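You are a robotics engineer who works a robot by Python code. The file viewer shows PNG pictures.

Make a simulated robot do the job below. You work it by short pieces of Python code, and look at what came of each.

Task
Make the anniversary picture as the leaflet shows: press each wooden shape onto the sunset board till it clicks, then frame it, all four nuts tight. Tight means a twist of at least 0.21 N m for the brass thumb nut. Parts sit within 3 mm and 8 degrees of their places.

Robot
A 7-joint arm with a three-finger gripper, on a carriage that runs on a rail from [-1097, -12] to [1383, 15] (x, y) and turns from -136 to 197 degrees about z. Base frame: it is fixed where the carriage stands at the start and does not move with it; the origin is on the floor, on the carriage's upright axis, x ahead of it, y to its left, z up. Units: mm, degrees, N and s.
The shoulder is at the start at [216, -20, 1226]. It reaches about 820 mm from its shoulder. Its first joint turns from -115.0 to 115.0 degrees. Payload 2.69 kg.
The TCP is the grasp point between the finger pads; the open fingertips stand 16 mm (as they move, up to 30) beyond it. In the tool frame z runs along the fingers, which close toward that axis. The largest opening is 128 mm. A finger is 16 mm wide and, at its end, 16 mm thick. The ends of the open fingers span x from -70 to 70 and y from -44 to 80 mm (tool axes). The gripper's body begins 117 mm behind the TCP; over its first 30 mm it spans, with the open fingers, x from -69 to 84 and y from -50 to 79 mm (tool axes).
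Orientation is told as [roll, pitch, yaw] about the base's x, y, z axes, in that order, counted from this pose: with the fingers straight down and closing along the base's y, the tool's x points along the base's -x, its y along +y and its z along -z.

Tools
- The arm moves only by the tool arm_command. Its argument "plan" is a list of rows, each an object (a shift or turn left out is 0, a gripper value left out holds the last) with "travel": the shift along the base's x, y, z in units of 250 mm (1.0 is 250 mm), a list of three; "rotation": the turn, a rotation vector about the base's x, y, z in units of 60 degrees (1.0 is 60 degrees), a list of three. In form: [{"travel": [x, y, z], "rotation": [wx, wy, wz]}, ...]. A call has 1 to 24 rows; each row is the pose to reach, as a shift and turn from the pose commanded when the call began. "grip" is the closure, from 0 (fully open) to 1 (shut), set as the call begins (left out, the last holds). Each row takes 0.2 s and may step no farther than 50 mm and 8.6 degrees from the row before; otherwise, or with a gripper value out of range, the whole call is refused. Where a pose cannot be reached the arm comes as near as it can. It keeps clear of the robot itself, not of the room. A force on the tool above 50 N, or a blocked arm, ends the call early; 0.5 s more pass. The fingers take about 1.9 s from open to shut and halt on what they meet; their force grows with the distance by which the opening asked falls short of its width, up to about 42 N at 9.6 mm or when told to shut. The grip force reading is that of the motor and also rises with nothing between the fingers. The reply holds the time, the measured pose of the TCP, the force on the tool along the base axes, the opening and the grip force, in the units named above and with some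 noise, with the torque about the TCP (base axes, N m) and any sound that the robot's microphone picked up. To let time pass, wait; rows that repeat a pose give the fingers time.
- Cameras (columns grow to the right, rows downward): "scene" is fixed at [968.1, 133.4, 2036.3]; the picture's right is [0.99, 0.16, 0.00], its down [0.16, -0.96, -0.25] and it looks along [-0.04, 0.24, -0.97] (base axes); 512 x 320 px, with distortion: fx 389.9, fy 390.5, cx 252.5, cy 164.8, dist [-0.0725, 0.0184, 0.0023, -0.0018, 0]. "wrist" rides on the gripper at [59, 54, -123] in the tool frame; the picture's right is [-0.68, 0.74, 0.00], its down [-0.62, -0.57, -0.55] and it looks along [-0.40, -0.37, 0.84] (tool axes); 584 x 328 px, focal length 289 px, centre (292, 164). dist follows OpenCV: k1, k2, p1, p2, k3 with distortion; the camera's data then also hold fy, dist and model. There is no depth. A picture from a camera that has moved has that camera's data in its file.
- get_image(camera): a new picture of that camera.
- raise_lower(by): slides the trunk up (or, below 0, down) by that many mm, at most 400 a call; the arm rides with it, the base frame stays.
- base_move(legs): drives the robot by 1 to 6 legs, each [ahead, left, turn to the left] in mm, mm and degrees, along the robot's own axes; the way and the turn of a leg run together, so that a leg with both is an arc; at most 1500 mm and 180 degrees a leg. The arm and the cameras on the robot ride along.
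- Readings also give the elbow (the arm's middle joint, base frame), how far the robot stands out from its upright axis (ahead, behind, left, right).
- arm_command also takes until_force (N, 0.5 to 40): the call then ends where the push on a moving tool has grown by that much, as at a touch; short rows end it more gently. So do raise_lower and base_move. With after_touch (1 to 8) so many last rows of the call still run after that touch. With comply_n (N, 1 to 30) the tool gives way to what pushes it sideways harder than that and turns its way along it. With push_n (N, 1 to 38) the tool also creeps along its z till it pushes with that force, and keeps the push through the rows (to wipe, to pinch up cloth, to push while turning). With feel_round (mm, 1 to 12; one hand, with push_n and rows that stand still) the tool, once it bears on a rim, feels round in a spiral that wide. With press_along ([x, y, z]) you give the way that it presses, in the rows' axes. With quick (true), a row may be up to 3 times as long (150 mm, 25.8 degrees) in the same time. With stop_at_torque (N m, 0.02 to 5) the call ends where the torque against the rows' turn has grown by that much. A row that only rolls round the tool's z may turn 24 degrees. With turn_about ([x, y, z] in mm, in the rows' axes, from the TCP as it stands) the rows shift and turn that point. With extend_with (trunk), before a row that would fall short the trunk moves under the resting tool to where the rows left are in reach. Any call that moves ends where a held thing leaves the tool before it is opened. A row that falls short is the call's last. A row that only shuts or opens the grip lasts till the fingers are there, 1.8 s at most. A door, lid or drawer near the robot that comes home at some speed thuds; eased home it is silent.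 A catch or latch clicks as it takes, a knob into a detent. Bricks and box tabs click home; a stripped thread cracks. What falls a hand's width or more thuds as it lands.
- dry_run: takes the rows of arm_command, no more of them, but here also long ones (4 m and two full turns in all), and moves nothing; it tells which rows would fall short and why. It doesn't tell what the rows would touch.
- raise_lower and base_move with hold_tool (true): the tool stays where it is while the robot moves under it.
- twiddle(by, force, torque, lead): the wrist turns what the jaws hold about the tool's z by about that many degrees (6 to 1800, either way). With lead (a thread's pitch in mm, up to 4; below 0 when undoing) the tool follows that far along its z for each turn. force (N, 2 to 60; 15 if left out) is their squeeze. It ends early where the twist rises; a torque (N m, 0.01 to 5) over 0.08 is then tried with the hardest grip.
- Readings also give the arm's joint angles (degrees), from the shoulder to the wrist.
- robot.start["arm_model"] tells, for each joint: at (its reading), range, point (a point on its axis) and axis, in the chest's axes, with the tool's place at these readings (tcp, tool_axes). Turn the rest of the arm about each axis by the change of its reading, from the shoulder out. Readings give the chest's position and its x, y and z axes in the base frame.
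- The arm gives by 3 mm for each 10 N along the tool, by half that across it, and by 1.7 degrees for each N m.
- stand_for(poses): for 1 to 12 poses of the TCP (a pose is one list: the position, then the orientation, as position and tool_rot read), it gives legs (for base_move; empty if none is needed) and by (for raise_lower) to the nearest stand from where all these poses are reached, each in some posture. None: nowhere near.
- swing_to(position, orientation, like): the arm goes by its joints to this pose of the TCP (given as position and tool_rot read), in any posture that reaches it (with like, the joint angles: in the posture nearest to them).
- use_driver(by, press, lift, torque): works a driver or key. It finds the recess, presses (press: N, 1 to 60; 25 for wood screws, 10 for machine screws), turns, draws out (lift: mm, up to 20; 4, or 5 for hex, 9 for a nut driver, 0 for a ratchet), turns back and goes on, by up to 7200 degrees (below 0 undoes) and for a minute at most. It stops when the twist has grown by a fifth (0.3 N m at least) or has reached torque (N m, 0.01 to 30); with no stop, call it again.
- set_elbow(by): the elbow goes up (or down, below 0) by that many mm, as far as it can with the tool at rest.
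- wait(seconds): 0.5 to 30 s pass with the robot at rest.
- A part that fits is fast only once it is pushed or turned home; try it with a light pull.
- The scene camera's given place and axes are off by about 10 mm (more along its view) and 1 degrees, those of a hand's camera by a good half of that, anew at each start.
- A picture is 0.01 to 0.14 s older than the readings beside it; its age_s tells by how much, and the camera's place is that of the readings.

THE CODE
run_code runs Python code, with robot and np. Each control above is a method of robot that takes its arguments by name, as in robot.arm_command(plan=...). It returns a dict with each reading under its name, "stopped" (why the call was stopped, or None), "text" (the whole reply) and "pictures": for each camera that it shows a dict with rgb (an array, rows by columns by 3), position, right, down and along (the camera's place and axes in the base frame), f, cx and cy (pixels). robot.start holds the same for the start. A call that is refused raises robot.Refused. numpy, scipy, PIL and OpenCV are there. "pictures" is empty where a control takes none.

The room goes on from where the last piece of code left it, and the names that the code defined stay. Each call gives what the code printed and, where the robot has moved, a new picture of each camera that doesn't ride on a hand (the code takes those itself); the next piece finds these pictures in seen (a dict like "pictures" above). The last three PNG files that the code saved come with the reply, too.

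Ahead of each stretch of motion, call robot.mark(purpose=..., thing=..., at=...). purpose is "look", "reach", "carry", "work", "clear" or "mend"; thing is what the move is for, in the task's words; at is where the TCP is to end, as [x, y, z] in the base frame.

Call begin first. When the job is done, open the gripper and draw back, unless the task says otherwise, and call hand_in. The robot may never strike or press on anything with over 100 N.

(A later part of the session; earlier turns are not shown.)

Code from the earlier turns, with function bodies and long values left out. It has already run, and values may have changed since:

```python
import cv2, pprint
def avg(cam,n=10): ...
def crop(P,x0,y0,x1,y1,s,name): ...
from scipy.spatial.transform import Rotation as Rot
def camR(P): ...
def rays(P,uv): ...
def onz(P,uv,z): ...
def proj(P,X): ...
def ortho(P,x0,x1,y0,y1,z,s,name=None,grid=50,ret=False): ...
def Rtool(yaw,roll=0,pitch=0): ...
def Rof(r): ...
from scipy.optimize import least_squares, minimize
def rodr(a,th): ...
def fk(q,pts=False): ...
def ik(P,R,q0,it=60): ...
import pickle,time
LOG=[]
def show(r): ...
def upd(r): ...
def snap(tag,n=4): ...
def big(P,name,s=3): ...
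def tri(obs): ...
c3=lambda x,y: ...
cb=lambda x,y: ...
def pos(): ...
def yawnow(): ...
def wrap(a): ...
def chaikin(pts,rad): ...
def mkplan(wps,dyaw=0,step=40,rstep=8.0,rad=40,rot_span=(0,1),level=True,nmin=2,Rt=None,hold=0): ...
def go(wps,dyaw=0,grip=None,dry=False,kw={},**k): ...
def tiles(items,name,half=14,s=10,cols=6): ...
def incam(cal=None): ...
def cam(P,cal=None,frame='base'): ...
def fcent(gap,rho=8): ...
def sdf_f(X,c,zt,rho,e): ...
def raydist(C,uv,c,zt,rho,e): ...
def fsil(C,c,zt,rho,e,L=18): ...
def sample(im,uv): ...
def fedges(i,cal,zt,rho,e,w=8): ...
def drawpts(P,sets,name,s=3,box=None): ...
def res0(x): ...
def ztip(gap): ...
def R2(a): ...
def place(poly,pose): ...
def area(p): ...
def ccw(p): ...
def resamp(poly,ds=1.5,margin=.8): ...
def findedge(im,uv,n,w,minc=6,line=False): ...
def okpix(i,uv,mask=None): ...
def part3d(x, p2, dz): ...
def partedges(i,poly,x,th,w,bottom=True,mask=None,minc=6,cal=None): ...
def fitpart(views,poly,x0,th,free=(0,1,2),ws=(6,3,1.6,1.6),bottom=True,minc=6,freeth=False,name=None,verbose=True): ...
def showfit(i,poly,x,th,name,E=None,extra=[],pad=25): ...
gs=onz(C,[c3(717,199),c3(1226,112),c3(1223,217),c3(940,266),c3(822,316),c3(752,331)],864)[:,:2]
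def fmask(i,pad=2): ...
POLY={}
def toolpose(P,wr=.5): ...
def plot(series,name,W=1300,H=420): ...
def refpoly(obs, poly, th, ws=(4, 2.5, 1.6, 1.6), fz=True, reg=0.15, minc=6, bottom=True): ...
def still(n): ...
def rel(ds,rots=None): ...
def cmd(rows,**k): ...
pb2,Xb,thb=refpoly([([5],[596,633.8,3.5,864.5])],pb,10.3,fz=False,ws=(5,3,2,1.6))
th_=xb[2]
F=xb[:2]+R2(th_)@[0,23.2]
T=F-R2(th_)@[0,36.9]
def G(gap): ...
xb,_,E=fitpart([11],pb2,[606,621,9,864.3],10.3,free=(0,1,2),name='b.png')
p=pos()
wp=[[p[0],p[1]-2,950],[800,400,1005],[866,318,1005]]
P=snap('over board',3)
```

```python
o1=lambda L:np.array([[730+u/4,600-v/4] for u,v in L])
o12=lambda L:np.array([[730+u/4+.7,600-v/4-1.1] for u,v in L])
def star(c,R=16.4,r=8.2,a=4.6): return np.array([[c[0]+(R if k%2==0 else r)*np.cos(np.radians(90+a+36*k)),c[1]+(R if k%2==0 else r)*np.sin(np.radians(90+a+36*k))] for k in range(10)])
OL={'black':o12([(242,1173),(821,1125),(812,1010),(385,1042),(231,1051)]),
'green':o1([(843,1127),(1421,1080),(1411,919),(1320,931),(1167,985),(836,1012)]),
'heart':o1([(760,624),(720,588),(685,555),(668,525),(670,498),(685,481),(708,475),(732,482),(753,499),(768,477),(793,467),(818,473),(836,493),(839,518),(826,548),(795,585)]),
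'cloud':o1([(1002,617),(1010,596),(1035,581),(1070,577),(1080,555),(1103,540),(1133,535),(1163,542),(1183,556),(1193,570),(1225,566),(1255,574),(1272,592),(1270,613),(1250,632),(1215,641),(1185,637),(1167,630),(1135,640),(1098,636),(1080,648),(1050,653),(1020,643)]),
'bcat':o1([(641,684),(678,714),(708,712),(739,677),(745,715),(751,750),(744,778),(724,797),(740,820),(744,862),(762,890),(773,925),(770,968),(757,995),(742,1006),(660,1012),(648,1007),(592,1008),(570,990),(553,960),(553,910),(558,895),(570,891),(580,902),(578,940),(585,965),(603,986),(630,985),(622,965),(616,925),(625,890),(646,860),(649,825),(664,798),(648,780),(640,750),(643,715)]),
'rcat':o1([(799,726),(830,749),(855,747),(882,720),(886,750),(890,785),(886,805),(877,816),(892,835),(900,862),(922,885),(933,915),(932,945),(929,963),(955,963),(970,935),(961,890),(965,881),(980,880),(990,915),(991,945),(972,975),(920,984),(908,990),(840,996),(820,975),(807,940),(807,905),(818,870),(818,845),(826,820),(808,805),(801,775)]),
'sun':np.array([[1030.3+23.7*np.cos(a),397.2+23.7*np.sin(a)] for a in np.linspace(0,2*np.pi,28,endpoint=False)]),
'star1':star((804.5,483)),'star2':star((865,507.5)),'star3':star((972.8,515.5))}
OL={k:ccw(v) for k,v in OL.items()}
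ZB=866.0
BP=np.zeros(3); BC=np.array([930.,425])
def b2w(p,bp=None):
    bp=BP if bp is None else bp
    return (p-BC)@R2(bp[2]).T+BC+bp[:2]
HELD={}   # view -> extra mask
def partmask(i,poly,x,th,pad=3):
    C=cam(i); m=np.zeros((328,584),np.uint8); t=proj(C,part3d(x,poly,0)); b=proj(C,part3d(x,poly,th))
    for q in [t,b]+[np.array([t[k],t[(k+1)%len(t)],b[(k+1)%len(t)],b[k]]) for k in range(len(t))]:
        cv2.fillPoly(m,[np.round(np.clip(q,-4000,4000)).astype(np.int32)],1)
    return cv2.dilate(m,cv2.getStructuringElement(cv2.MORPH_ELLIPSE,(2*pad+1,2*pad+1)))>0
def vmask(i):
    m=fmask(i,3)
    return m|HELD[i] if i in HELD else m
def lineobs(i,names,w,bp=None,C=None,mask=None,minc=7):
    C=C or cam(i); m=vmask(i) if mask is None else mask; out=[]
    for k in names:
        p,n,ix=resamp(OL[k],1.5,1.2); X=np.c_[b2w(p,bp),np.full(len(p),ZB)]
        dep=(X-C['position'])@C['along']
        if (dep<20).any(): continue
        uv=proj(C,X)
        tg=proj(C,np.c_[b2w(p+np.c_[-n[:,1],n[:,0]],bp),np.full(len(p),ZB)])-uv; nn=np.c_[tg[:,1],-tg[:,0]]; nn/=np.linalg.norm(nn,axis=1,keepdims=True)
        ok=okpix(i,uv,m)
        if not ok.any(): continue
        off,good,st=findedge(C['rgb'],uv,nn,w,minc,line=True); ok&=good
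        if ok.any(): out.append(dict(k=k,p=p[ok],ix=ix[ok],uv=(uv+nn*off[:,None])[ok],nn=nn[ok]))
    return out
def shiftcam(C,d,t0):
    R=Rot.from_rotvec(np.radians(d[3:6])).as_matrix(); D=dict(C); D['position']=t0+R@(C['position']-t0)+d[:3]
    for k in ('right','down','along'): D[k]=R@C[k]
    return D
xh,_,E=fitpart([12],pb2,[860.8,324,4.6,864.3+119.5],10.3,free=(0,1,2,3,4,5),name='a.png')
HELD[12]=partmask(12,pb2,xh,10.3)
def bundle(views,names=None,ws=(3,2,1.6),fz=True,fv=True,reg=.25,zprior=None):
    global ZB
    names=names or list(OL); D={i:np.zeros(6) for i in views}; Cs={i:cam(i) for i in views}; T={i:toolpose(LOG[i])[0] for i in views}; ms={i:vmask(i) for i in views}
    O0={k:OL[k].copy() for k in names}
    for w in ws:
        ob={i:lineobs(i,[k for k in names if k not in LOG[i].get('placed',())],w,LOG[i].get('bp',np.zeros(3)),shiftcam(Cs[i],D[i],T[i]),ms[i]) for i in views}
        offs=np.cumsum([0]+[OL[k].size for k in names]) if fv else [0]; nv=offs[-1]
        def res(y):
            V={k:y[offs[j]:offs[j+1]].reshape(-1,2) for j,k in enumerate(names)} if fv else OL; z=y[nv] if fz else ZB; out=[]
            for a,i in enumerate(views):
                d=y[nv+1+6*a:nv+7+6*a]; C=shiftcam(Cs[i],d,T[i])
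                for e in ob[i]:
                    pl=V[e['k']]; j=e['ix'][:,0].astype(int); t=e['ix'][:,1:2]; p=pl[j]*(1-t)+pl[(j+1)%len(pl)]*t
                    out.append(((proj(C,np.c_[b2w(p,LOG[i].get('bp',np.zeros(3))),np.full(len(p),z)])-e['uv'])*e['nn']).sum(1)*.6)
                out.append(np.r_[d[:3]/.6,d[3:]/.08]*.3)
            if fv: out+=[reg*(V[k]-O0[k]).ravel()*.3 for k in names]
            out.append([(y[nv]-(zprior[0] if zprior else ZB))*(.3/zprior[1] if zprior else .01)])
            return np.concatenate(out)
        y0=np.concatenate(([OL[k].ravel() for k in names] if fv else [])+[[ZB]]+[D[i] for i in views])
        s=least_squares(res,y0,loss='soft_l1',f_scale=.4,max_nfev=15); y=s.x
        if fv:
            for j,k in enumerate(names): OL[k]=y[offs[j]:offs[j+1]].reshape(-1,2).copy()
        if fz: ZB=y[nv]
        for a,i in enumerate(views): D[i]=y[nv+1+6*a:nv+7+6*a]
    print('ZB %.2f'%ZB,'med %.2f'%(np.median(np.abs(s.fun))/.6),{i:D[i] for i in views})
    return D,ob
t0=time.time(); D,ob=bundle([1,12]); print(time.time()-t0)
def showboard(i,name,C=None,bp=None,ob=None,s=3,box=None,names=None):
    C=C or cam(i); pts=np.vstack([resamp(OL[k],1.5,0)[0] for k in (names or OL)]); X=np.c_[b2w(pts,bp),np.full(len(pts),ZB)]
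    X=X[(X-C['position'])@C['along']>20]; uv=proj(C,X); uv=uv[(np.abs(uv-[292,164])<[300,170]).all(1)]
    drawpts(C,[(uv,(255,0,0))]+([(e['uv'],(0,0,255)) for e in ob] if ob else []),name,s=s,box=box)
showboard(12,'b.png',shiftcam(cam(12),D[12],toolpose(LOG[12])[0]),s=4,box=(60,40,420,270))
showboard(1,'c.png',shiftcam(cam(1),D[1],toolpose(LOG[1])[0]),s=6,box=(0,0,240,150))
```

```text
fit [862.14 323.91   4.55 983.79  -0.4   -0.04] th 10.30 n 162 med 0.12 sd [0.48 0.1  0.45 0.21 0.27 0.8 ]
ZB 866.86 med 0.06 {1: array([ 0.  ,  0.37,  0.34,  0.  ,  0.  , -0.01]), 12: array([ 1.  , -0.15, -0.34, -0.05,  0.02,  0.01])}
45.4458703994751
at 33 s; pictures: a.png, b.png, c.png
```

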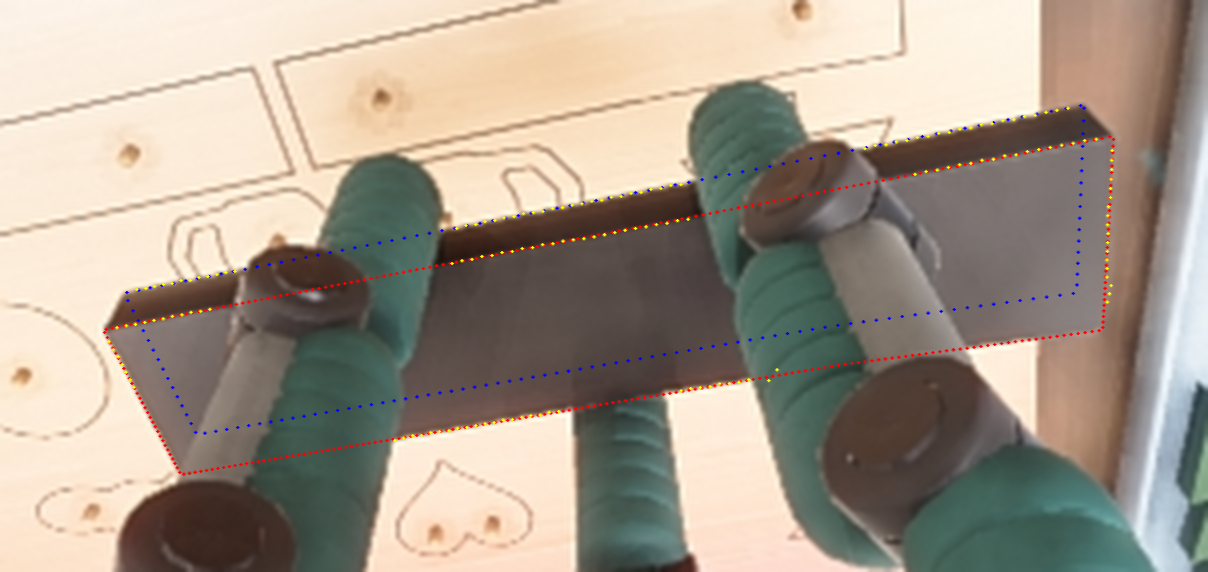

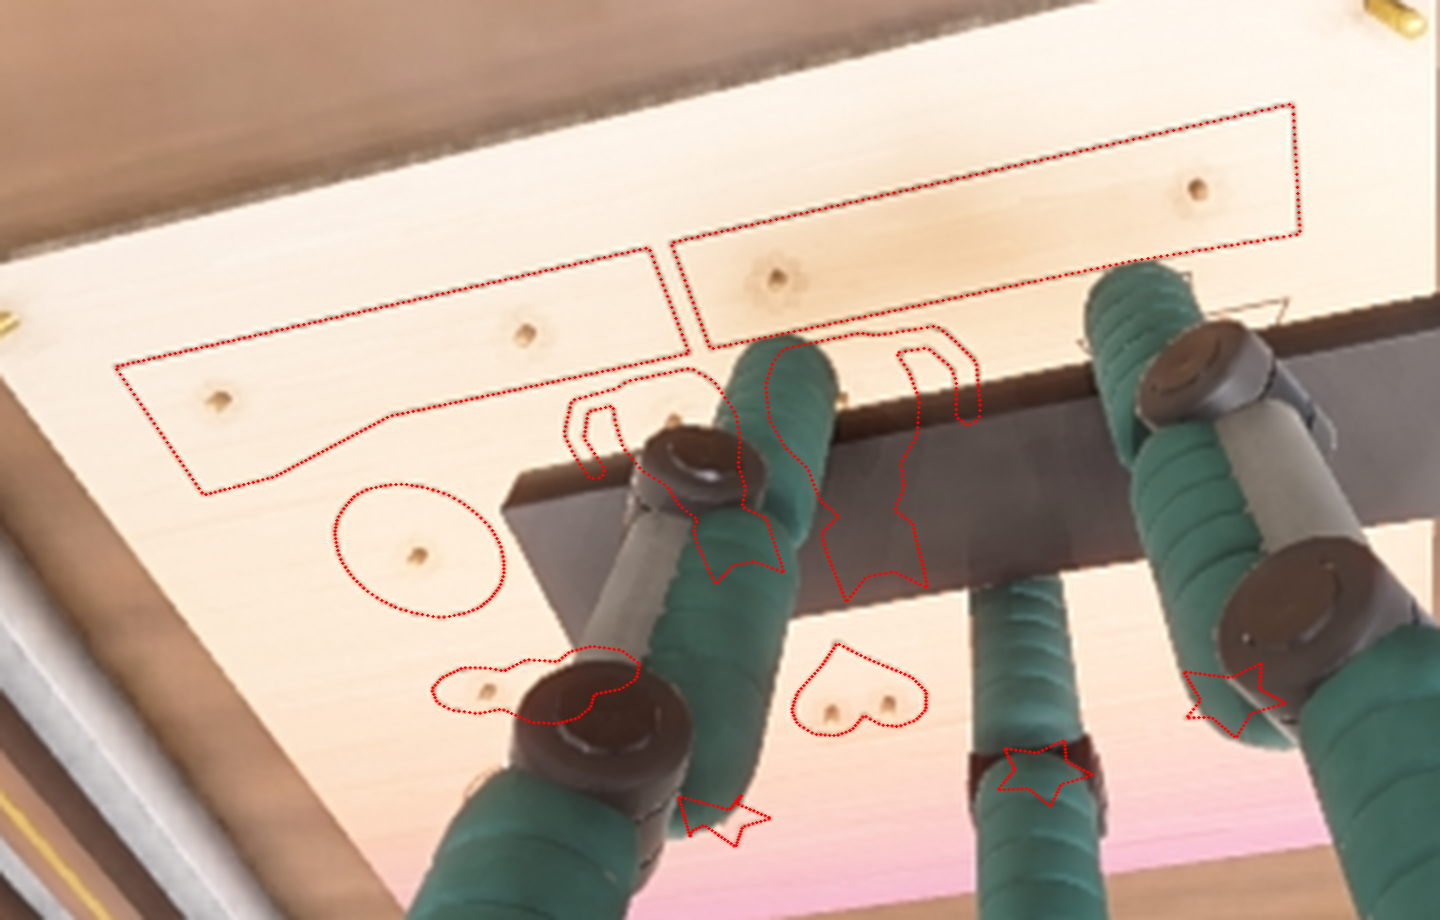

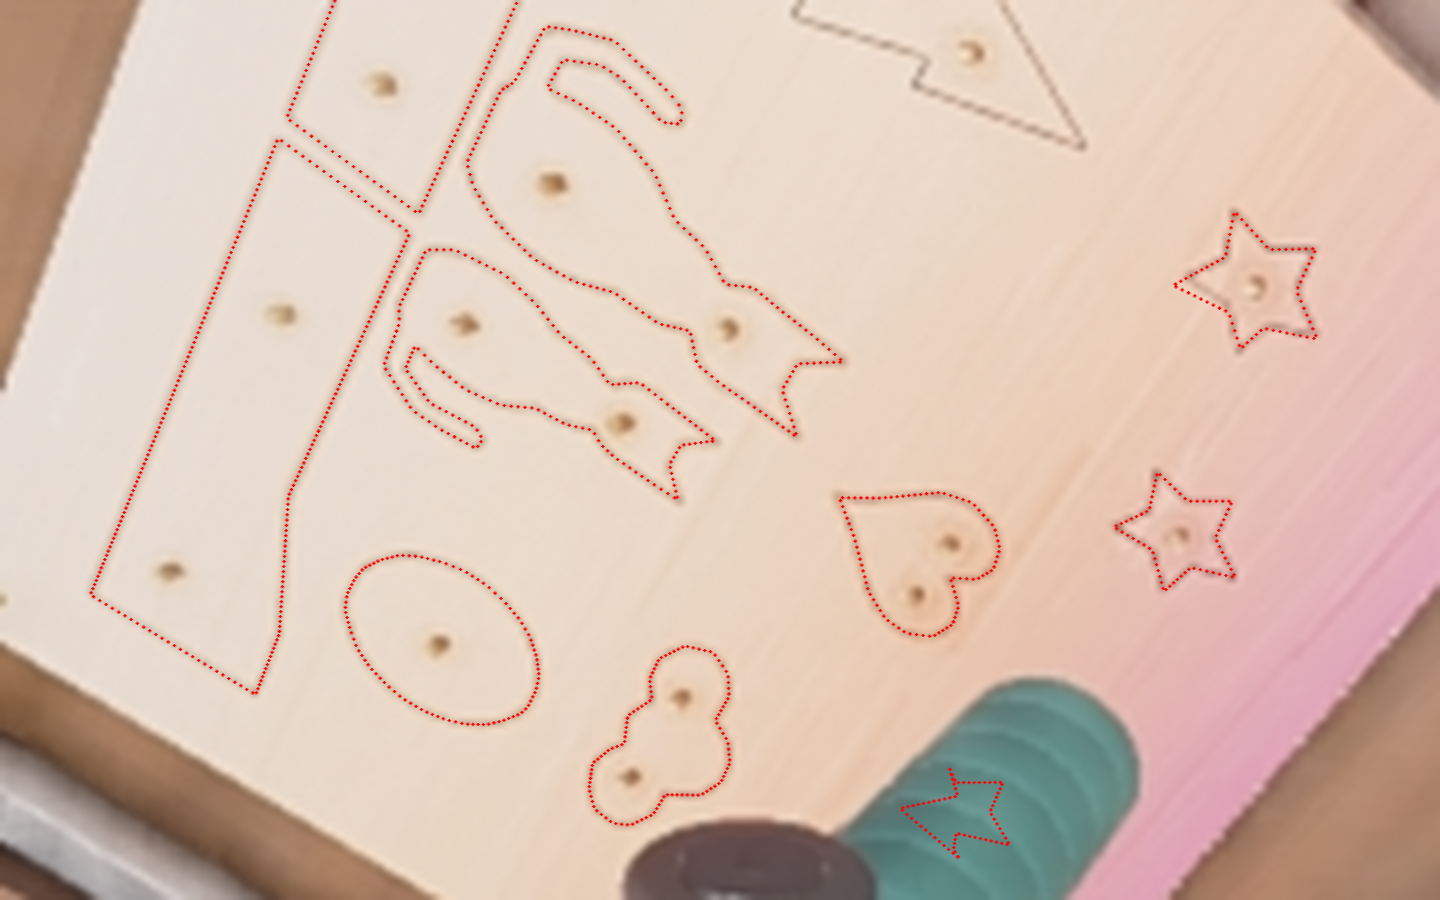

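```python
def pdist(pts,poly):
    a=poly; b=np.roll(poly,-1,0); d=b-a
    t=np.clip(((pts[:,None]-a)*d).sum(2)/np.maximum((d*d).sum(1),1e-9),0,1); q=a+t[...,None]*d
    dist=np.linalg.norm(pts[:,None]-q,axis=2).min(1)
    y=pts[:,1:2]; x=pts[:,0:1]
    cr=((a[:,1]>y)!=(b[:,1]>y))&(x<(b[:,0]-a[:,0])*(y-a[:,1])/np.where(np.abs(d[:,1])<1e-12,1e-12,d[:,1])+a[:,0])
    return np.where(cr.sum(1)%2==1,-dist,dist)
def register(poly,k,x0):
    p=resamp(OL[k],1.0,1.5)[0]
    s=least_squares(lambda x:pdist(p,place(poly,x))-x[3],np.r_[x0,0],loss='soft_l1',f_scale=.3)
    print('register',k,s.x,'rms %.2f'%np.sqrt(np.mean(s.fun**2))); return s.x[:3]
def boardfit(i,names=None,ws=(5,3,1.6,1.6),bp0=None,freez=False,name=None):
    names=[k for k in (names or OL) if k not in PLACED]; bp=(BP if bp0 is None else bp0).copy(); C=cam(i); m=vmask(i); dz=0
    for w in ws:
        D=dict(C); D['position']=C['position']+[0,0,dz]
        ob=lineobs(i,names,w,bp,D,m)
        def res(y):
            return np.r_[np.concatenate([((proj(C,np.c_[b2w(e['p'],y[:3]),np.full(len(e['p']),ZB-y[3])])-e['uv'])*e['nn']).sum(1) for e in ob]),y[3]*(.3 if freez else 100)]
        s=least_squares(res,np.r_[bp,dz],loss='cauchy',f_scale=max(.4,w/4)); bp=s.x[:3]; dz=s.x[3]
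    print('board',bp,'dz %.2f'%dz,'n',len(s.fun),'med %.2f'%np.median(np.abs(s.fun)),'sd',np.sqrt(np.diag(np.linalg.pinv(s.jac.T@s.jac)))*.5)
    if name:
        D=dict(C); D['position']=C['position']+[0,0,dz]; showboard(i,name,D,bp,ob,names=names)
    return bp,dz
PLACED=[]; TGT={}
TGT['black']=register(pb2,'black',[861,326,4.6])
def tgtpose(k,bp): return np.r_[b2w(TGT[k][None,:2],bp)[0],TGT[k][2]+bp[2]]
def delta(i,xh,tp):
    # shift and turn of the tool that bring the held part (pose xh) to tp
    t,R=toolpose(LOG[i]); da=wrap(tp[2]-xh[2]); return tp[:2]-(t[:2]+R2(da)@(xh[:2]-t[:2])),da
def inhand(i,x):
    t,R=toolpose(LOG[i]); Rp=Rot.from_rotvec(np.radians([x[4],x[5],0])).as_matrix()@Rot.from_euler('z',x[2],degrees=True).as_matrix()
    return R.T@(np.array([x[0],x[1],x[3]])-t),R.T@Rp
def fromhand(i,H):
    t,R=toolpose(LOG[i]); p=t+R@H[0]; Rp=R@H[1]; n=Rp[:,2]; tl=np.cross([0,0,1],n); Rz=Rot.from_rotvec(-tl).as_matrix()@Rp
    return np.array([p[0],p[1],np.degrees(np.arctan2(Rz[1,0],Rz[0,0])),p[2],np.degrees(tl[0]),np.degrees(tl[1])])
H=inhand(11,xb); print(H[0]); xh=fromhand(12,H); xh,_,_=fitpart([12],pb2,xh,10.3,free=(0,1,2)); H=inhand(12,xh); print(H[0])
bp,dz=boardfit(12); d,da=delta(12,xh,tgtpose('black',bp)); print(d,da)
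p=pos()
r=go([[p[0]+d[0],p[1]+d[1],960],[p[0]+d[0],p[1]+d[1],908]],da,step=25,hold=1)
P=snap('hover black',3); i=len(LOG)-1
xh,_,_=fitpart([i],pb2,fromhand(i,H),10.3,free=(0,1,2)); HELD[i]=partmask(i,pb2,xh,10.3)
for fz in (False,True):
    bp,dz=boardfit(i,freez=fz,name='a.png'); print(delta(i,xh,tgtpose('black',bp)))
```

```text
register black [862.27 325.82   4.8   -0.85] rms 0.09
[-7.11 -3.34 21.37]
fit [862.03 323.93   4.45 983.75  -0.13  -0.19] th 10.30 n 162 med 0.13 sd [0.07 0.03 0.04]
[-7.16 -3.39 21.37]
board [-0.83  0.42 -0.  ] dz -0.00 n 655 med 0.10 sd [0.05 0.03 0.02 0.01]
[-0.55  2.31] 0.35332968701570167
t=34.0 pos [866.0, 318.7, 905.9] rot [-0.1, 0.0, 124.6] F [-0.1, 0.0, -0.7] M [-0.02, 0.01, 0.03] gap 43.6 gf 41.8 q [89.1, -79.8, 45.8, 137.8, 2.0, -4.1, -43.1]  
   >> joints allow a turn about the tool's z of: [360.0, -290.0]
snap 13 hover black [ 854.   239.2 1029.7] [0. 0. 0.]
fit [863.68 326.99   4.52 884.67  -0.08  -0.19] th 10.30 n 160 med 0.22 sd [0.06 0.05 0.06]
board [ 0.56 -0.47 -0.01] dz 0.00 n 522 med 0.11 sd [0.05 0.03 0.02 0.01]
(array([-0.83, -1.63]), np.float64(0.27615192174800995))
board [ 0.72 -0.29  0.  ] dz 0.29 n 521 med 0.09 sd [0.06 0.05 0.02 0.07]
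(array([-0.65, -1.46]), np.float64(0.2852690915129301))
at 34 s; pictures: scene, a.png
```

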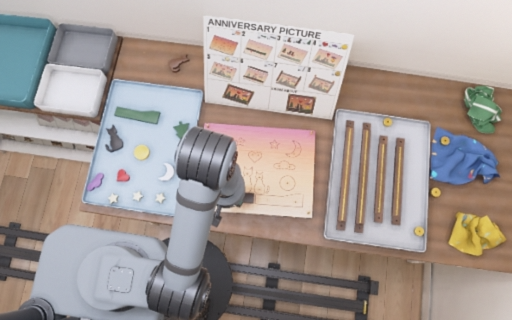

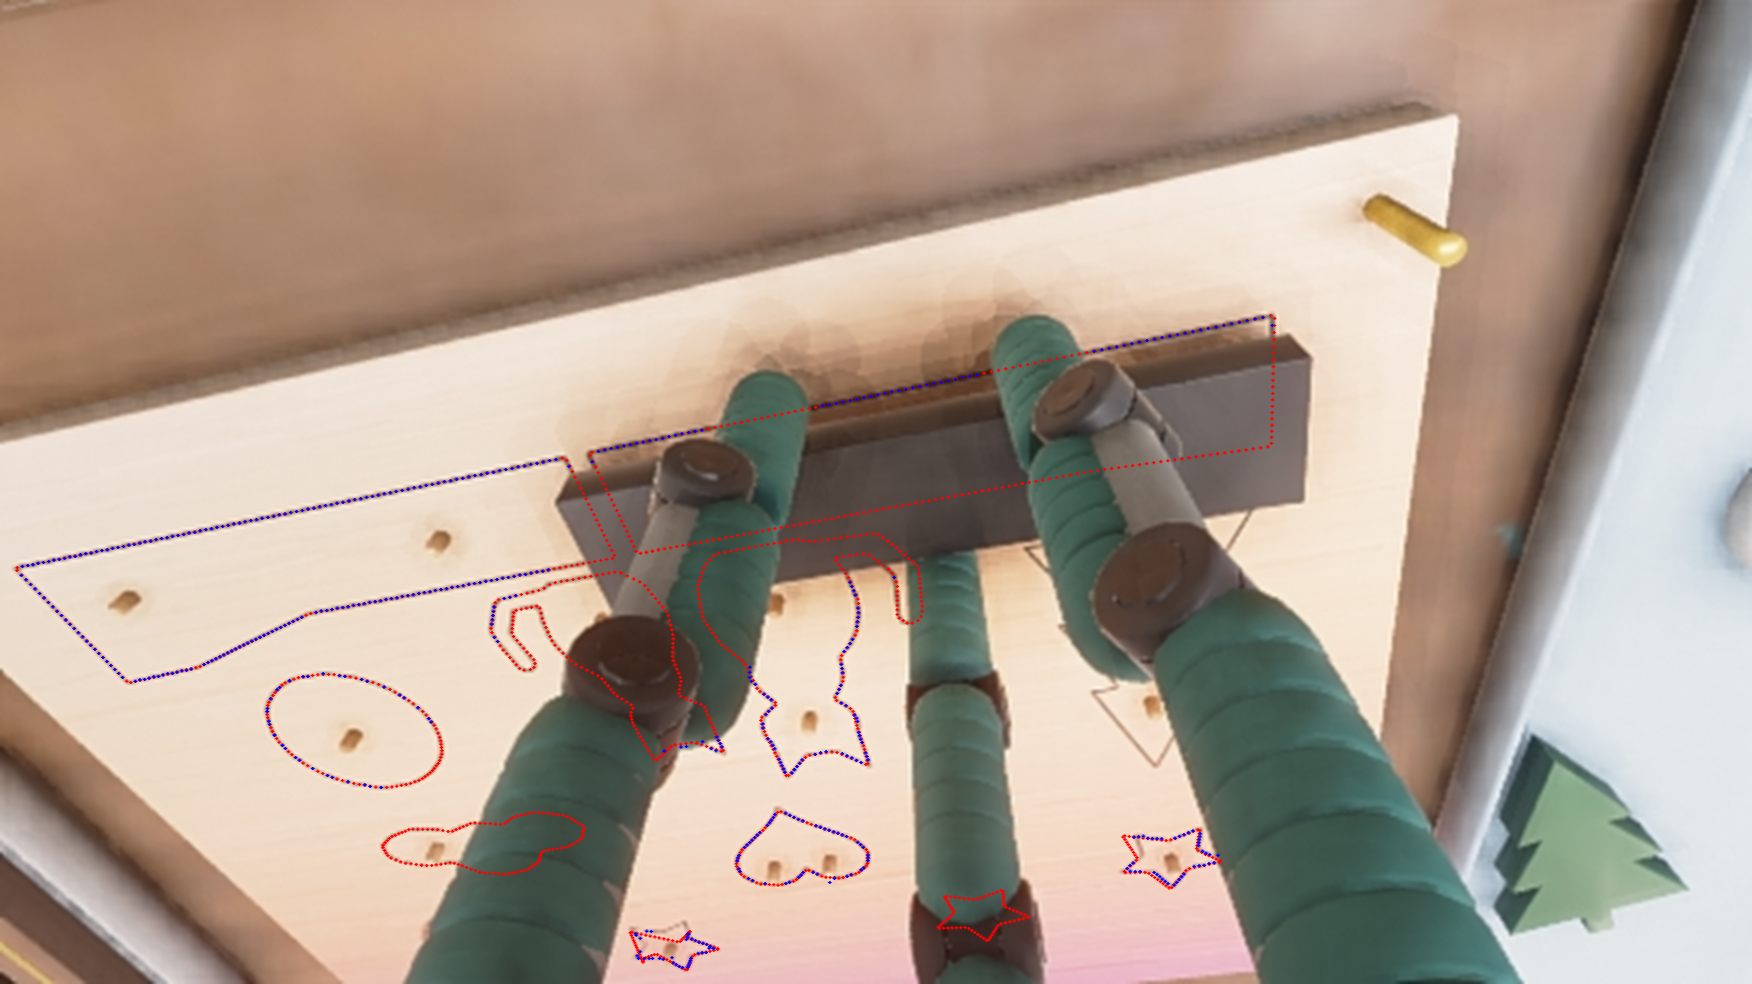

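```python
def aim(k,poly,th,H,tag,name='a.png',freez=True,fit=True):
    P=snap(tag,3); i=len(LOG)-1; P['placed']=list(PLACED)
    xh=fromhand(i,H)
    if fit: xh,_,_=fitpart([i],poly,xh,th,free=(0,1,2),ws=(2.5,1.6,1.6))
    m=partmask(i,poly,xh,th)
    for q in PLACED: m|=partmask(i,POLY[q],np.r_[tgtpose(q,BP),ZB+TH,0,0],TH,4)
    HELD[i]=m
    bp,dz=boardfit(i,freez=freez,name=name); d,da=delta(i,xh,tgtpose(k,bp)); h=xh[3]-th-(ZB-dz)
    print('AIM d',d,'da %.2f'%da,'height %.2f'%h,'tilt',xh[4:]); return d,da,h,xh,bp
TH=10.3
r=cmd(rel([[-.5,-1.0,-.5],[-.7,-1.5,-1.5],[-.7,-1.5,-1.5]],[[0,0,.2],[0,0,.28],[0,0,.28]]))
d,da,h,xh,bp=aim('black',pb2,TH,H,'black low')
```

```text
t=34.8 pos [863.2, 317.7, 905.3] rot [-0.1, 0.1, 125.0] F [0.3, -1.0, 0.0] M [-0.01, 0.03, -0.02] gap 43.6 gf 41.7 q [89.2, -80.1, 46.0, 138.1, 1.9, -4.7, -43.1]  
   >> joints allow a turn about the tool's z of: [360.0, -290.0]
snap 14 black low [ 853.1  237.8 1028.2] [0. 0. 0.]
fit [861.4  325.8    5.02 883.63  -0.1   -0.19] th 10.30 n 162 med 0.21 sd [0.06 0.05 0.06]
board [-0.57  0.57 -0.  ] dz 0.05 n 464 med 0.09 sd [0.06 0.07 0.03 0.07]
AIM d [0.27 0.58] da -0.22 height 6.52 tilt [-0.1  -0.19]
at 35 s; pictures: scene, a.png
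```

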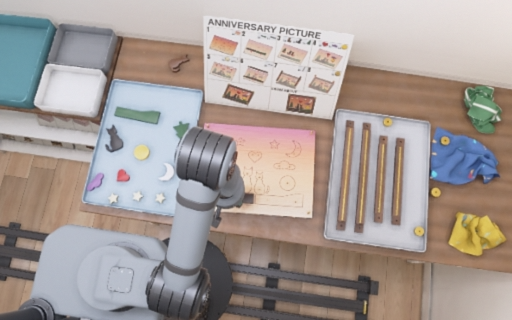

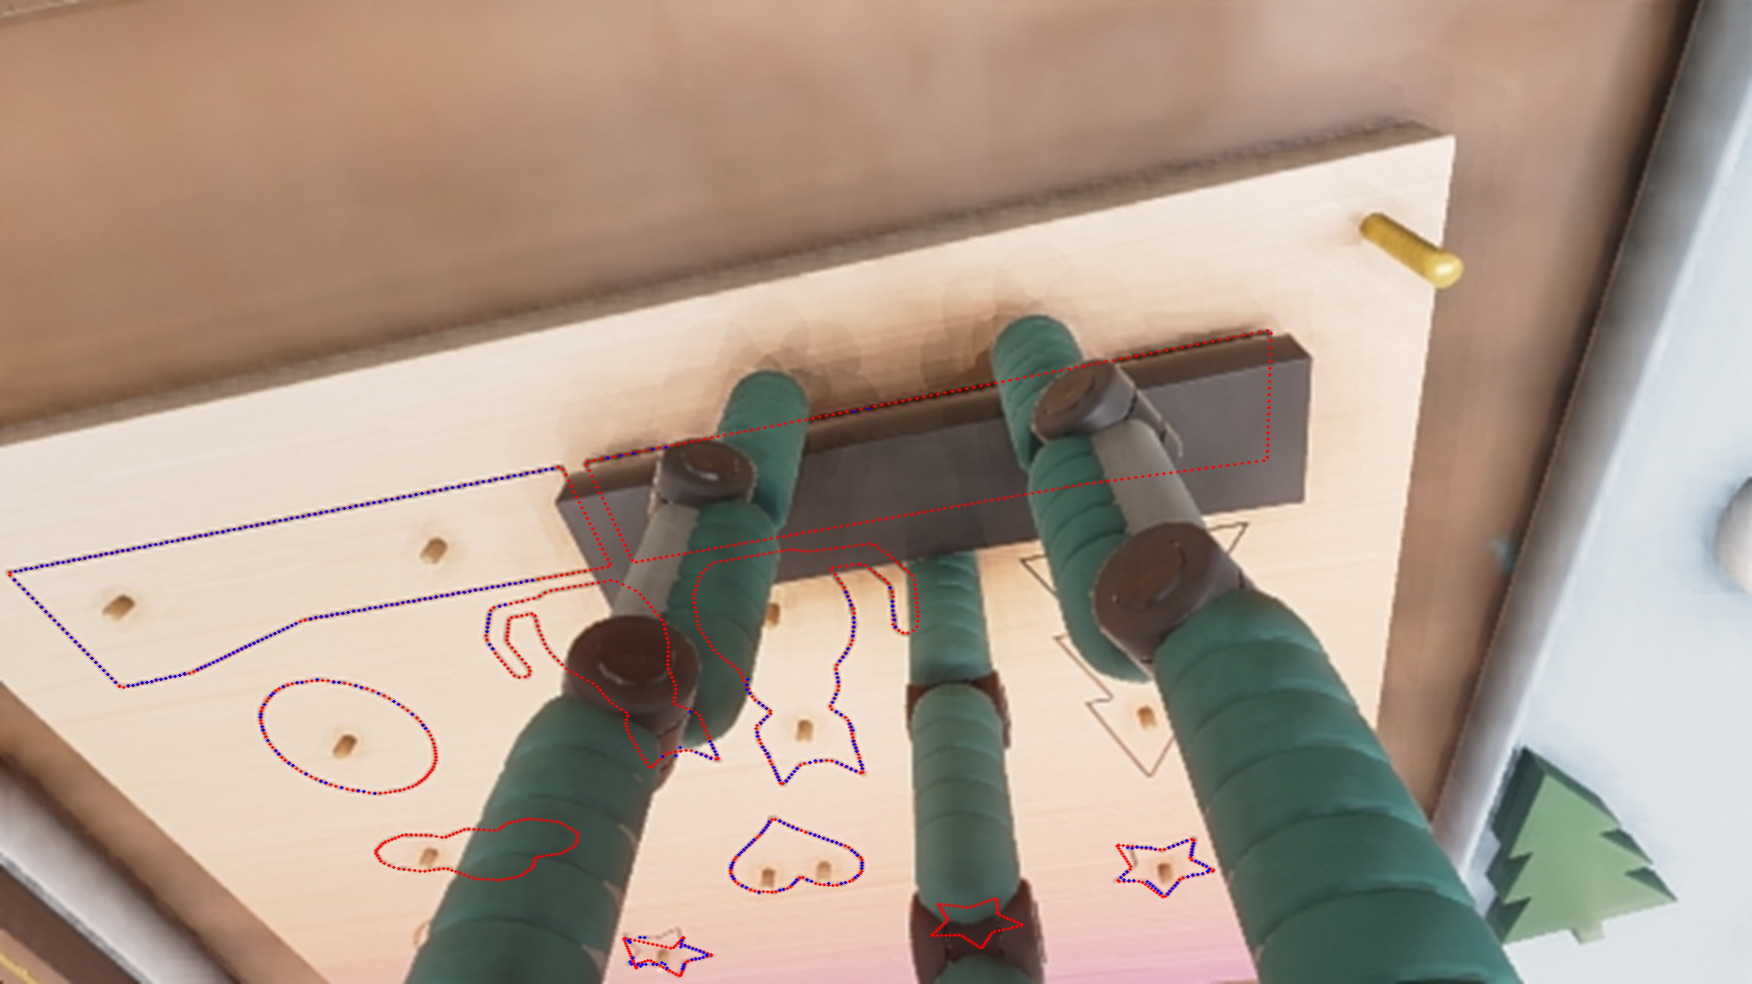

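```python
robot.mark(purpose='work',thing='black ground strip (press till it clicks)',at=[863.5,318.3,898.5])
zs=[-1,-2.5,-4,-5.5,-7,-8.5,-8.5]
r=cmd(rel([[d[0],d[1],z] for z in zs],[[0,0,da]]*len(zs)))
d,da,h,xh,bp=aim('black',pb2,TH,H,'black press')
```

```text
t=36.2 pos [863.7, 319.3, 898.4] rot [-0.1, -0.2, 125.1] F [-0.7, 0.8, 2.0] M [0.08, 0.11, -0.05] gap 43.6 gf 41.9 q [89.5, -80.1, 47.8, 137.3, 0.4, -6.1, -41.1]  
   >> joints allow a turn about the tool's z of: [360.0, -290.0]
   >> heard: snap
snap 15 black press [ 852.4  237.3 1020.7] [0. 0. 0.]
fit [861.14 326.74   5.01 876.64   0.15  -0.09] th 10.30 n 161 med 0.15 sd [0.06 0.04 0.05]
board [-1.4   0.07  0.07] dz 0.04 n 433 med 0.10 sd [0.07 0.08 0.03 0.07]
AIM d [-0.17 -0.93] da -0.14 height -0.48 tilt [ 0.15 -0.09]
at 36 s; pictures: scene, a.png
```

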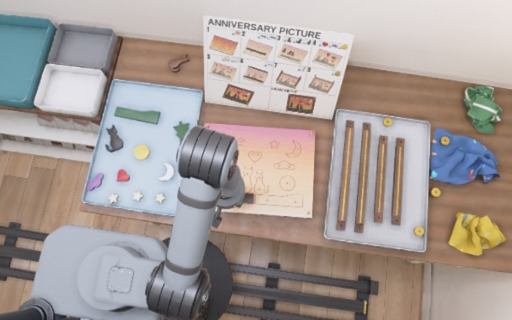

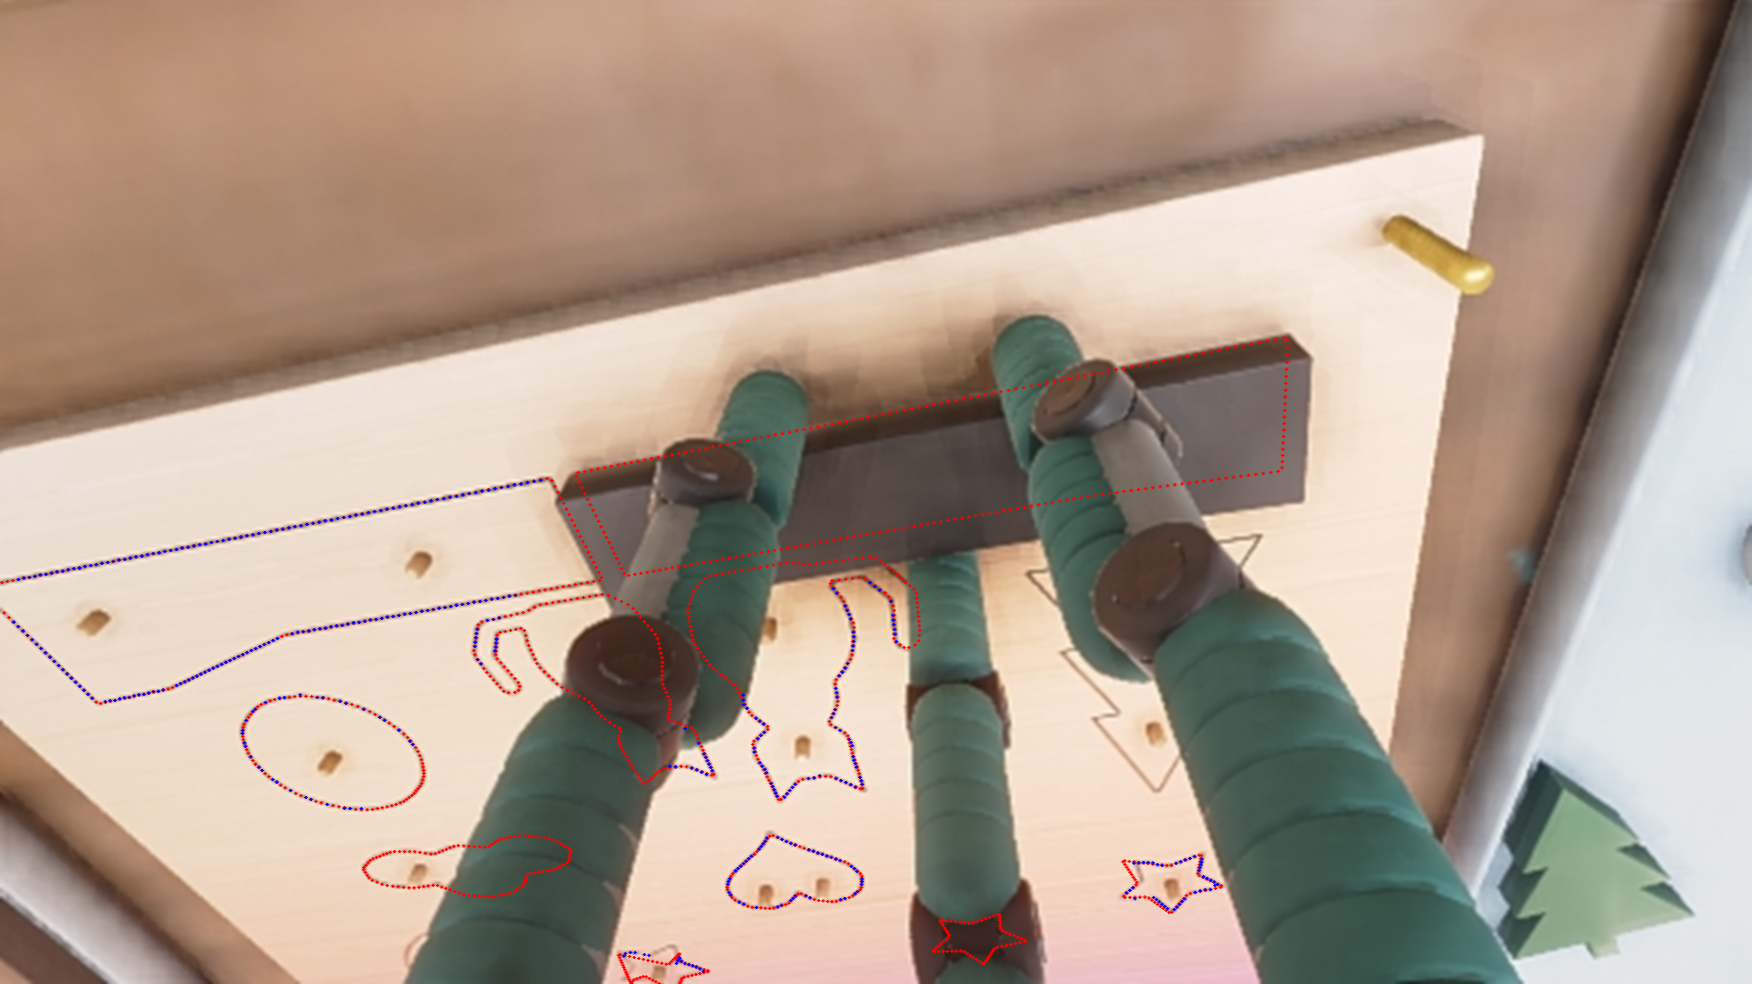

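```python
r=cmd(rel([[0,0,z] for z in (-1.5,-3,-3)]))
r=cmd(rel([[0,0,z] for z in (2.5,5.0,5.0,5.0)]))
d,da,h,xh,bp=aim('black',pb2,TH,H,'black pull',name=None)
```

```text
t=36.9 pos [863.7, 319.3, 898.4] rot [-0.1, -0.2, 125.1] F [-1.2, 1.2, 11.9] M [0.06, 0.12, -0.03] gap 43.6 gf 41.5 q [89.5, -80.1, 47.8, 137.2, 0.3, -6.1, -41.0]  
   >> joints allow a turn about the tool's z of: [360.0, -290.0]
t=37.8 pos [863.7, 319.4, 898.4] rot [-0.1, -0.2, 125.1] F [-1.6, 1.9, -4.0] M [0.14, 0.14, -0.02] gap 43.6 gf 41.9 q [89.5, -80.1, 47.7, 137.5, 0.6, -6.1, -41.2]  
   >> mean force: [-1.02, 2.43, -3.52]
   >> joints allow a turn about the tool's z of: [360.0, -290.0]
snap 16 black pull [ 852.5  237.4 1020.8] [0. 0. 0.]
fit [861.17 326.8    5.01 876.67   0.13  -0.09] th 10.30 n 160 med 0.14 sd [0.07 0.04 0.05]
board [-1.35  0.09  0.08] dz -0.10 n 434 med 0.10 sd [0.06 0.08 0.03 0.07]
AIM d [-0.13 -1.  ] da -0.13 height -0.60 tilt [ 0.13 -0.09]
at 38 s; pictures: scene
```

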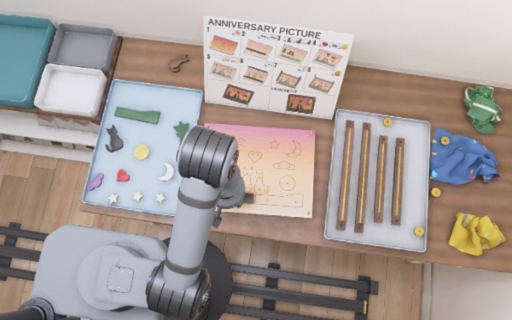

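```python
PLACED.append('black'); ZB=866.5; ZTOP=864.3
pg=ccw(gs-gs.mean(0)); pg2,Xg,thg=refpoly([([2,4],[*gs.mean(0),0,ZTOP])],pg,10.3,fz=False)
# express the part in its own frame: origin at the middle, x along the straight edge
def reframe(poly,x,o,a):
    w=place(poly,x); return (w-o)@R2(a), np.array([o[0],o[1],a,x[3],0,0])
w=place(pg2,Xg[0]); print(w)
e=w[5]-w[4]; a=np.degrees(np.arctan2(e[1],e[0])); o=(w[4]+w[5])/2+R2(a)@[0,15]
POLY['green'],xg=reframe(pg2,Xg[0],o,a); print(POLY['green'],xg)
TGT['green']=register(POLY['green'],'green',[1011,339,4.7])
def release(thing,gap,up=45,dxy=(0,0)):
    p=pos(); robot.mark(purpose='clear',thing=thing,at=[p[0]+dxy[0],p[1]+dxy[1],p[2]+up])
    rows=still(1)+mkplan([p+[0,0,up*.6],p+[dxy[0],dxy[1],up]],0,step=22,level=False)
    return cmd(rows,grip=G(gap))
r=release('black ground strip',57.6,40)
T=xg[:2]+R2(xg[2])@[3,-7.5]
p=pos(); wp=[[p[0]-10,p[1]+10,965],[T[0]+40,T[1]-25,965],[T[0],T[1],935],[T[0],T[1],910]]
go(wp,120+xg[2]-yawnow(),dry=True)
robot.mark(purpose='reach',thing='green ground strip',at=[T[0],T[1],886])
r=go(wp,120+xg[2]-yawnow(),step=42,hold=1)
P=snap('above green',2); i=len(LOG)-1
xg,_,E=fitpart([i],POLY['green'],xg,10.3,name='b.png'); big(P,'a.png',2)
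```

```text
ref [array([523.86, 554.57,   0.  , 864.3 ,   0.  ,   0.  ])] th 10.30 med 0.26 282
[[588.51 568.11]
 [565.84 568.5 ]
 [525.04 560.31]
 [441.53 565.13]
 [439.74 536.11]
 [586.44 526.99]]
[[ 73.01  26.17]
 [ 50.36  25.16]
 [ 10.15  14.45]
 [-73.5   14.08]
 [-73.49 -15.  ]
 [ 73.49 -15.  ]] [514.02 546.52  -3.56 864.3    0.     0.  ]
register green [1011.54  338.91    4.57   -0.49] rms 0.33
t=39.5 pos [864.6, 318.5, 938.8] rot [-0.1, -0.2, 125.1] F [-0.2, -0.5, -0.3] M [-0.03, -0.03, 0.02] gap 57.8 gf 0.1 q [89.7, -80.3, 37.8, 139.5, -0.2, 2.9, -45.0]  
   >> joints allow a turn about the tool's z of: [360.0, -290.0]
13 every row is in reach
t=42.8 pos [515.5, 538.9, 908.4] rot [-0.1, 0.0, 116.4] F [-0.5, 0.2, -0.8] M [0.02, -0.03, 0.03] gap 57.8 gf 0.0 q [36.8, -71.7, 59.1, 87.0, -10.2, 39.3, -0.8]  
   >> joints allow a turn about the tool's z of: [170.0, -170.0]
snap 17 above green [ 493.   460.8 1033. ] [0. 0. 0.]
fit [514.94 545.8   -3.33 864.3    0.     0.  ] th 10.30 n 193 med 0.21 sd [0.09 0.04 0.06]
at 43 s; pictures: scene, b.png, a.png
```

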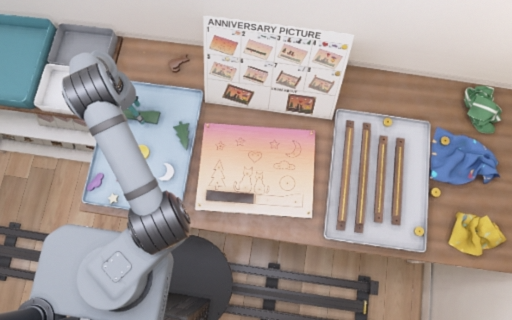

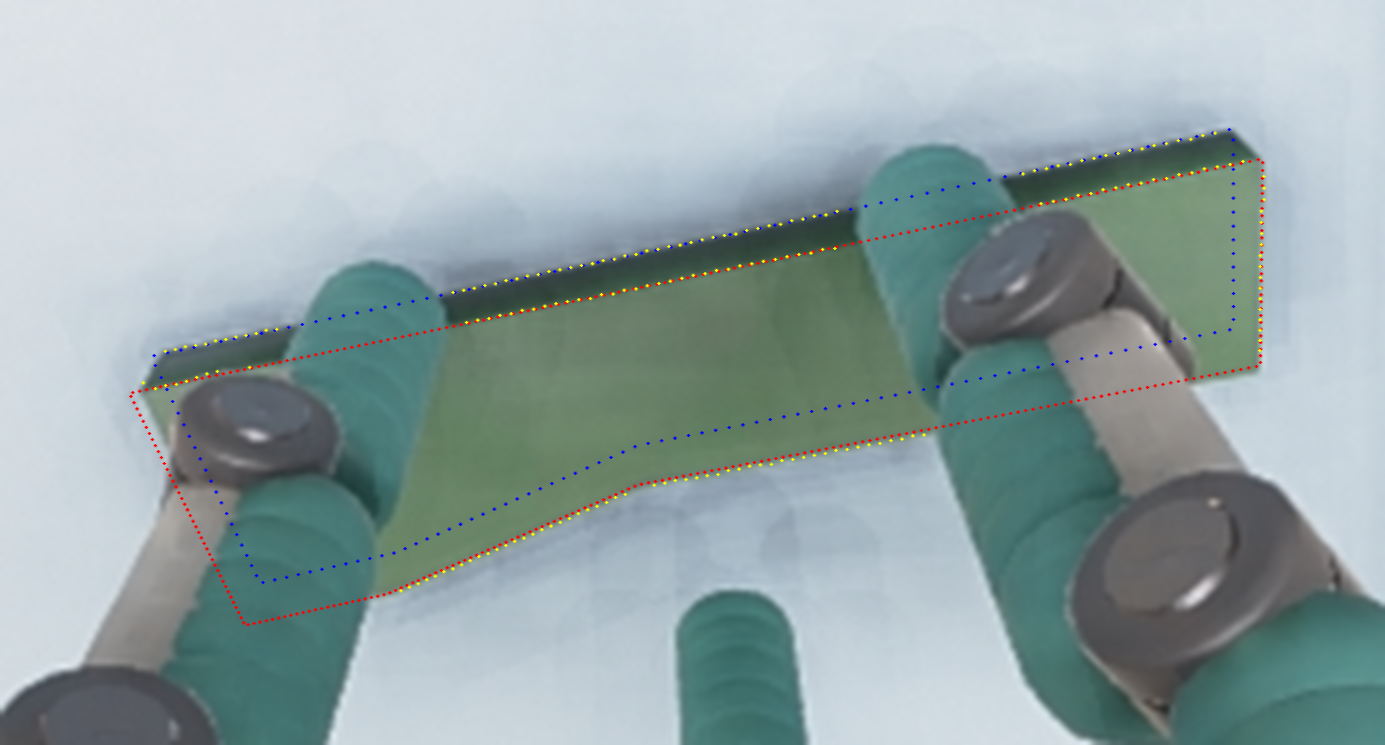

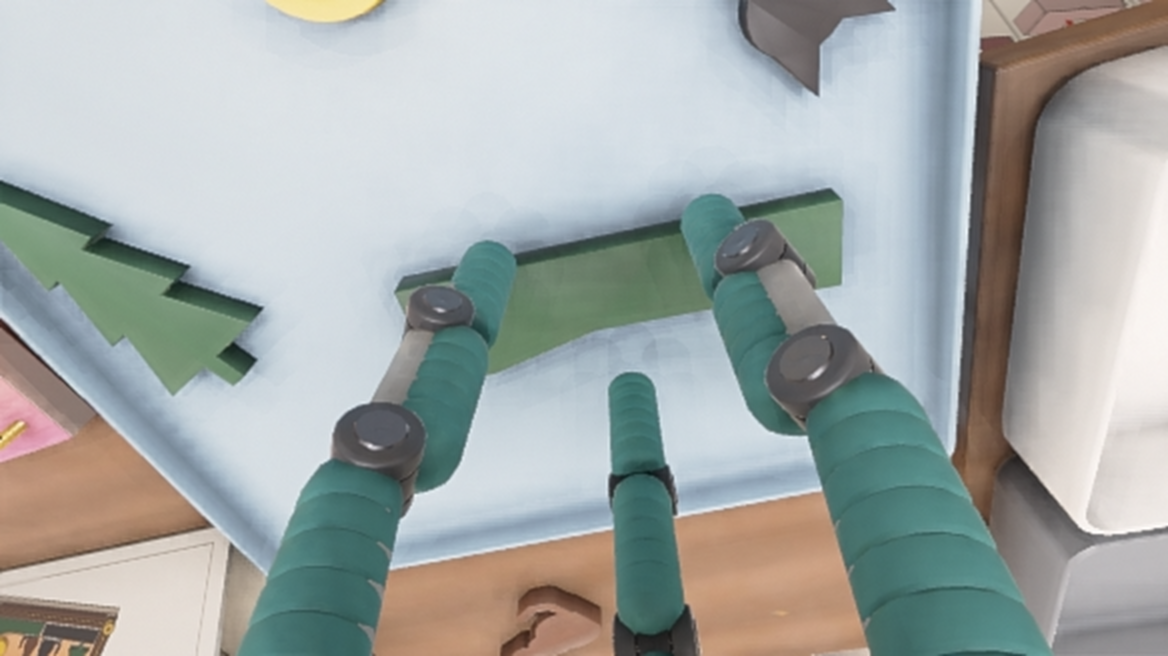

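```python
def offset(p,d,lim=2.2):
    e=np.roll(p,-1,0)-p; e/=np.linalg.norm(e,axis=1,keepdims=True); n=np.c_[e[:,1],-e[:,0]]; m=n+np.roll(n,1,0)
    m/=np.linalg.norm(m,axis=1,keepdims=True); s=np.minimum(1/np.maximum((m*n).sum(1),1e-3),lim); return p+m*s[:,None]*d
def centroid(p):
    q=np.roll(p,-1,0); c=p[:,0]*q[:,1]-q[:,0]*p[:,1]; return ((p+q)*c[:,None]).sum(0)/(3*c.sum())
BA=4.65
def mkpart(k,o=None,d=.8):
    o=centroid(OL[k]) if o is None else o; POLY[k]=(offset(OL[k],d)-o)@R2(BA); TGT[k]=np.r_[o,BA]
mkpart('green',o=TGT['green'][:2].copy()); print(POLY['green'])
xg,_,E=fitpart([17],POLY['green'],xg,10.3,free=(0,1,2,3))
xg[3]=ZTOP; xg,_,E=fitpart([17],POLY['green'],xg,10.3)
ZG_=886.0
def descend_grip(i,T,yaw,gap,z=None):
    z=ZG_ if z is None else z
    t,R=toolpose(LOG[i]); p=pos(); d=np.r_[T,z]-t
    go([p+[d[0],d[1],d[2]*.35],p+d],wrap(yaw-yawnow()),step=10,rad=4,rot_span=(0,.4))
    return cmd(still(1),grip=G(gap))
T=xg[:2]+R2(xg[2])@[2,-7.5]
r=descend_grip(17,T,120+xg[2],31)
P=snap('green gripped',2); i=len(LOG)-1
xg,_,E=fitpart([i],POLY['green'],xg,10.3,name='b.png'); H=inhand(i,xg); print(H[0])
```

```text
[[-72.68 -15.42]
 [ 73.33 -15.31]
 [ 73.22  26.41]
 [ 49.97  25.23]
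 [ 10.56  14.84]
 [-72.7   14.68]]
fit [514.01 546.44  -3.45 863.63   0.     0.  ] th 10.30 n 193 med 0.08 sd [0.09 0.12 0.05 0.23]
fit [514.21 546.1   -3.45 864.3    0.     0.  ] th 10.30 n 197 med 0.09 sd [0.08 0.03 0.05]
t=43.9 pos [516.4, 538.8, 887.1] rot [0.0, 0.0, 116.4] F [-0.9, -0.1, 0.0] M [0.01, -0.02, -0.02] gap 57.8 gf 0.0 q [36.7, -71.4, 62.6, 86.0, -9.4, 36.3, -0.1]  
   >> joints allow a turn about the tool's z of: [170.0, -170.0]
t=44.9 pos [516.4, 539.3, 886.9] rot [-0.1, -0.1, 116.4] F [-0.2, 0.2, 1.5] M [0.04, -0.02, -0.01] gap 43.4 gf 41.8 q [36.7, -71.5, 62.4, 86.1, -9.5, 36.3, 0.0]  
   >> mean force: [0.0, 0.07, 0.79]
   >> joints allow a turn about the tool's z of: [170.0, -170.0]
snap 18 green gripped [ 494.5  460.4 1011.1] [0. 0. 0.]
fit [513.88 547.14  -3.72 864.3    0.     0.  ] th 10.30 n 163 med 0.12 sd [0.06 0.03 0.05]
[-8.22 -1.66 23.03]
at 45 s; pictures: scene, b.png
```

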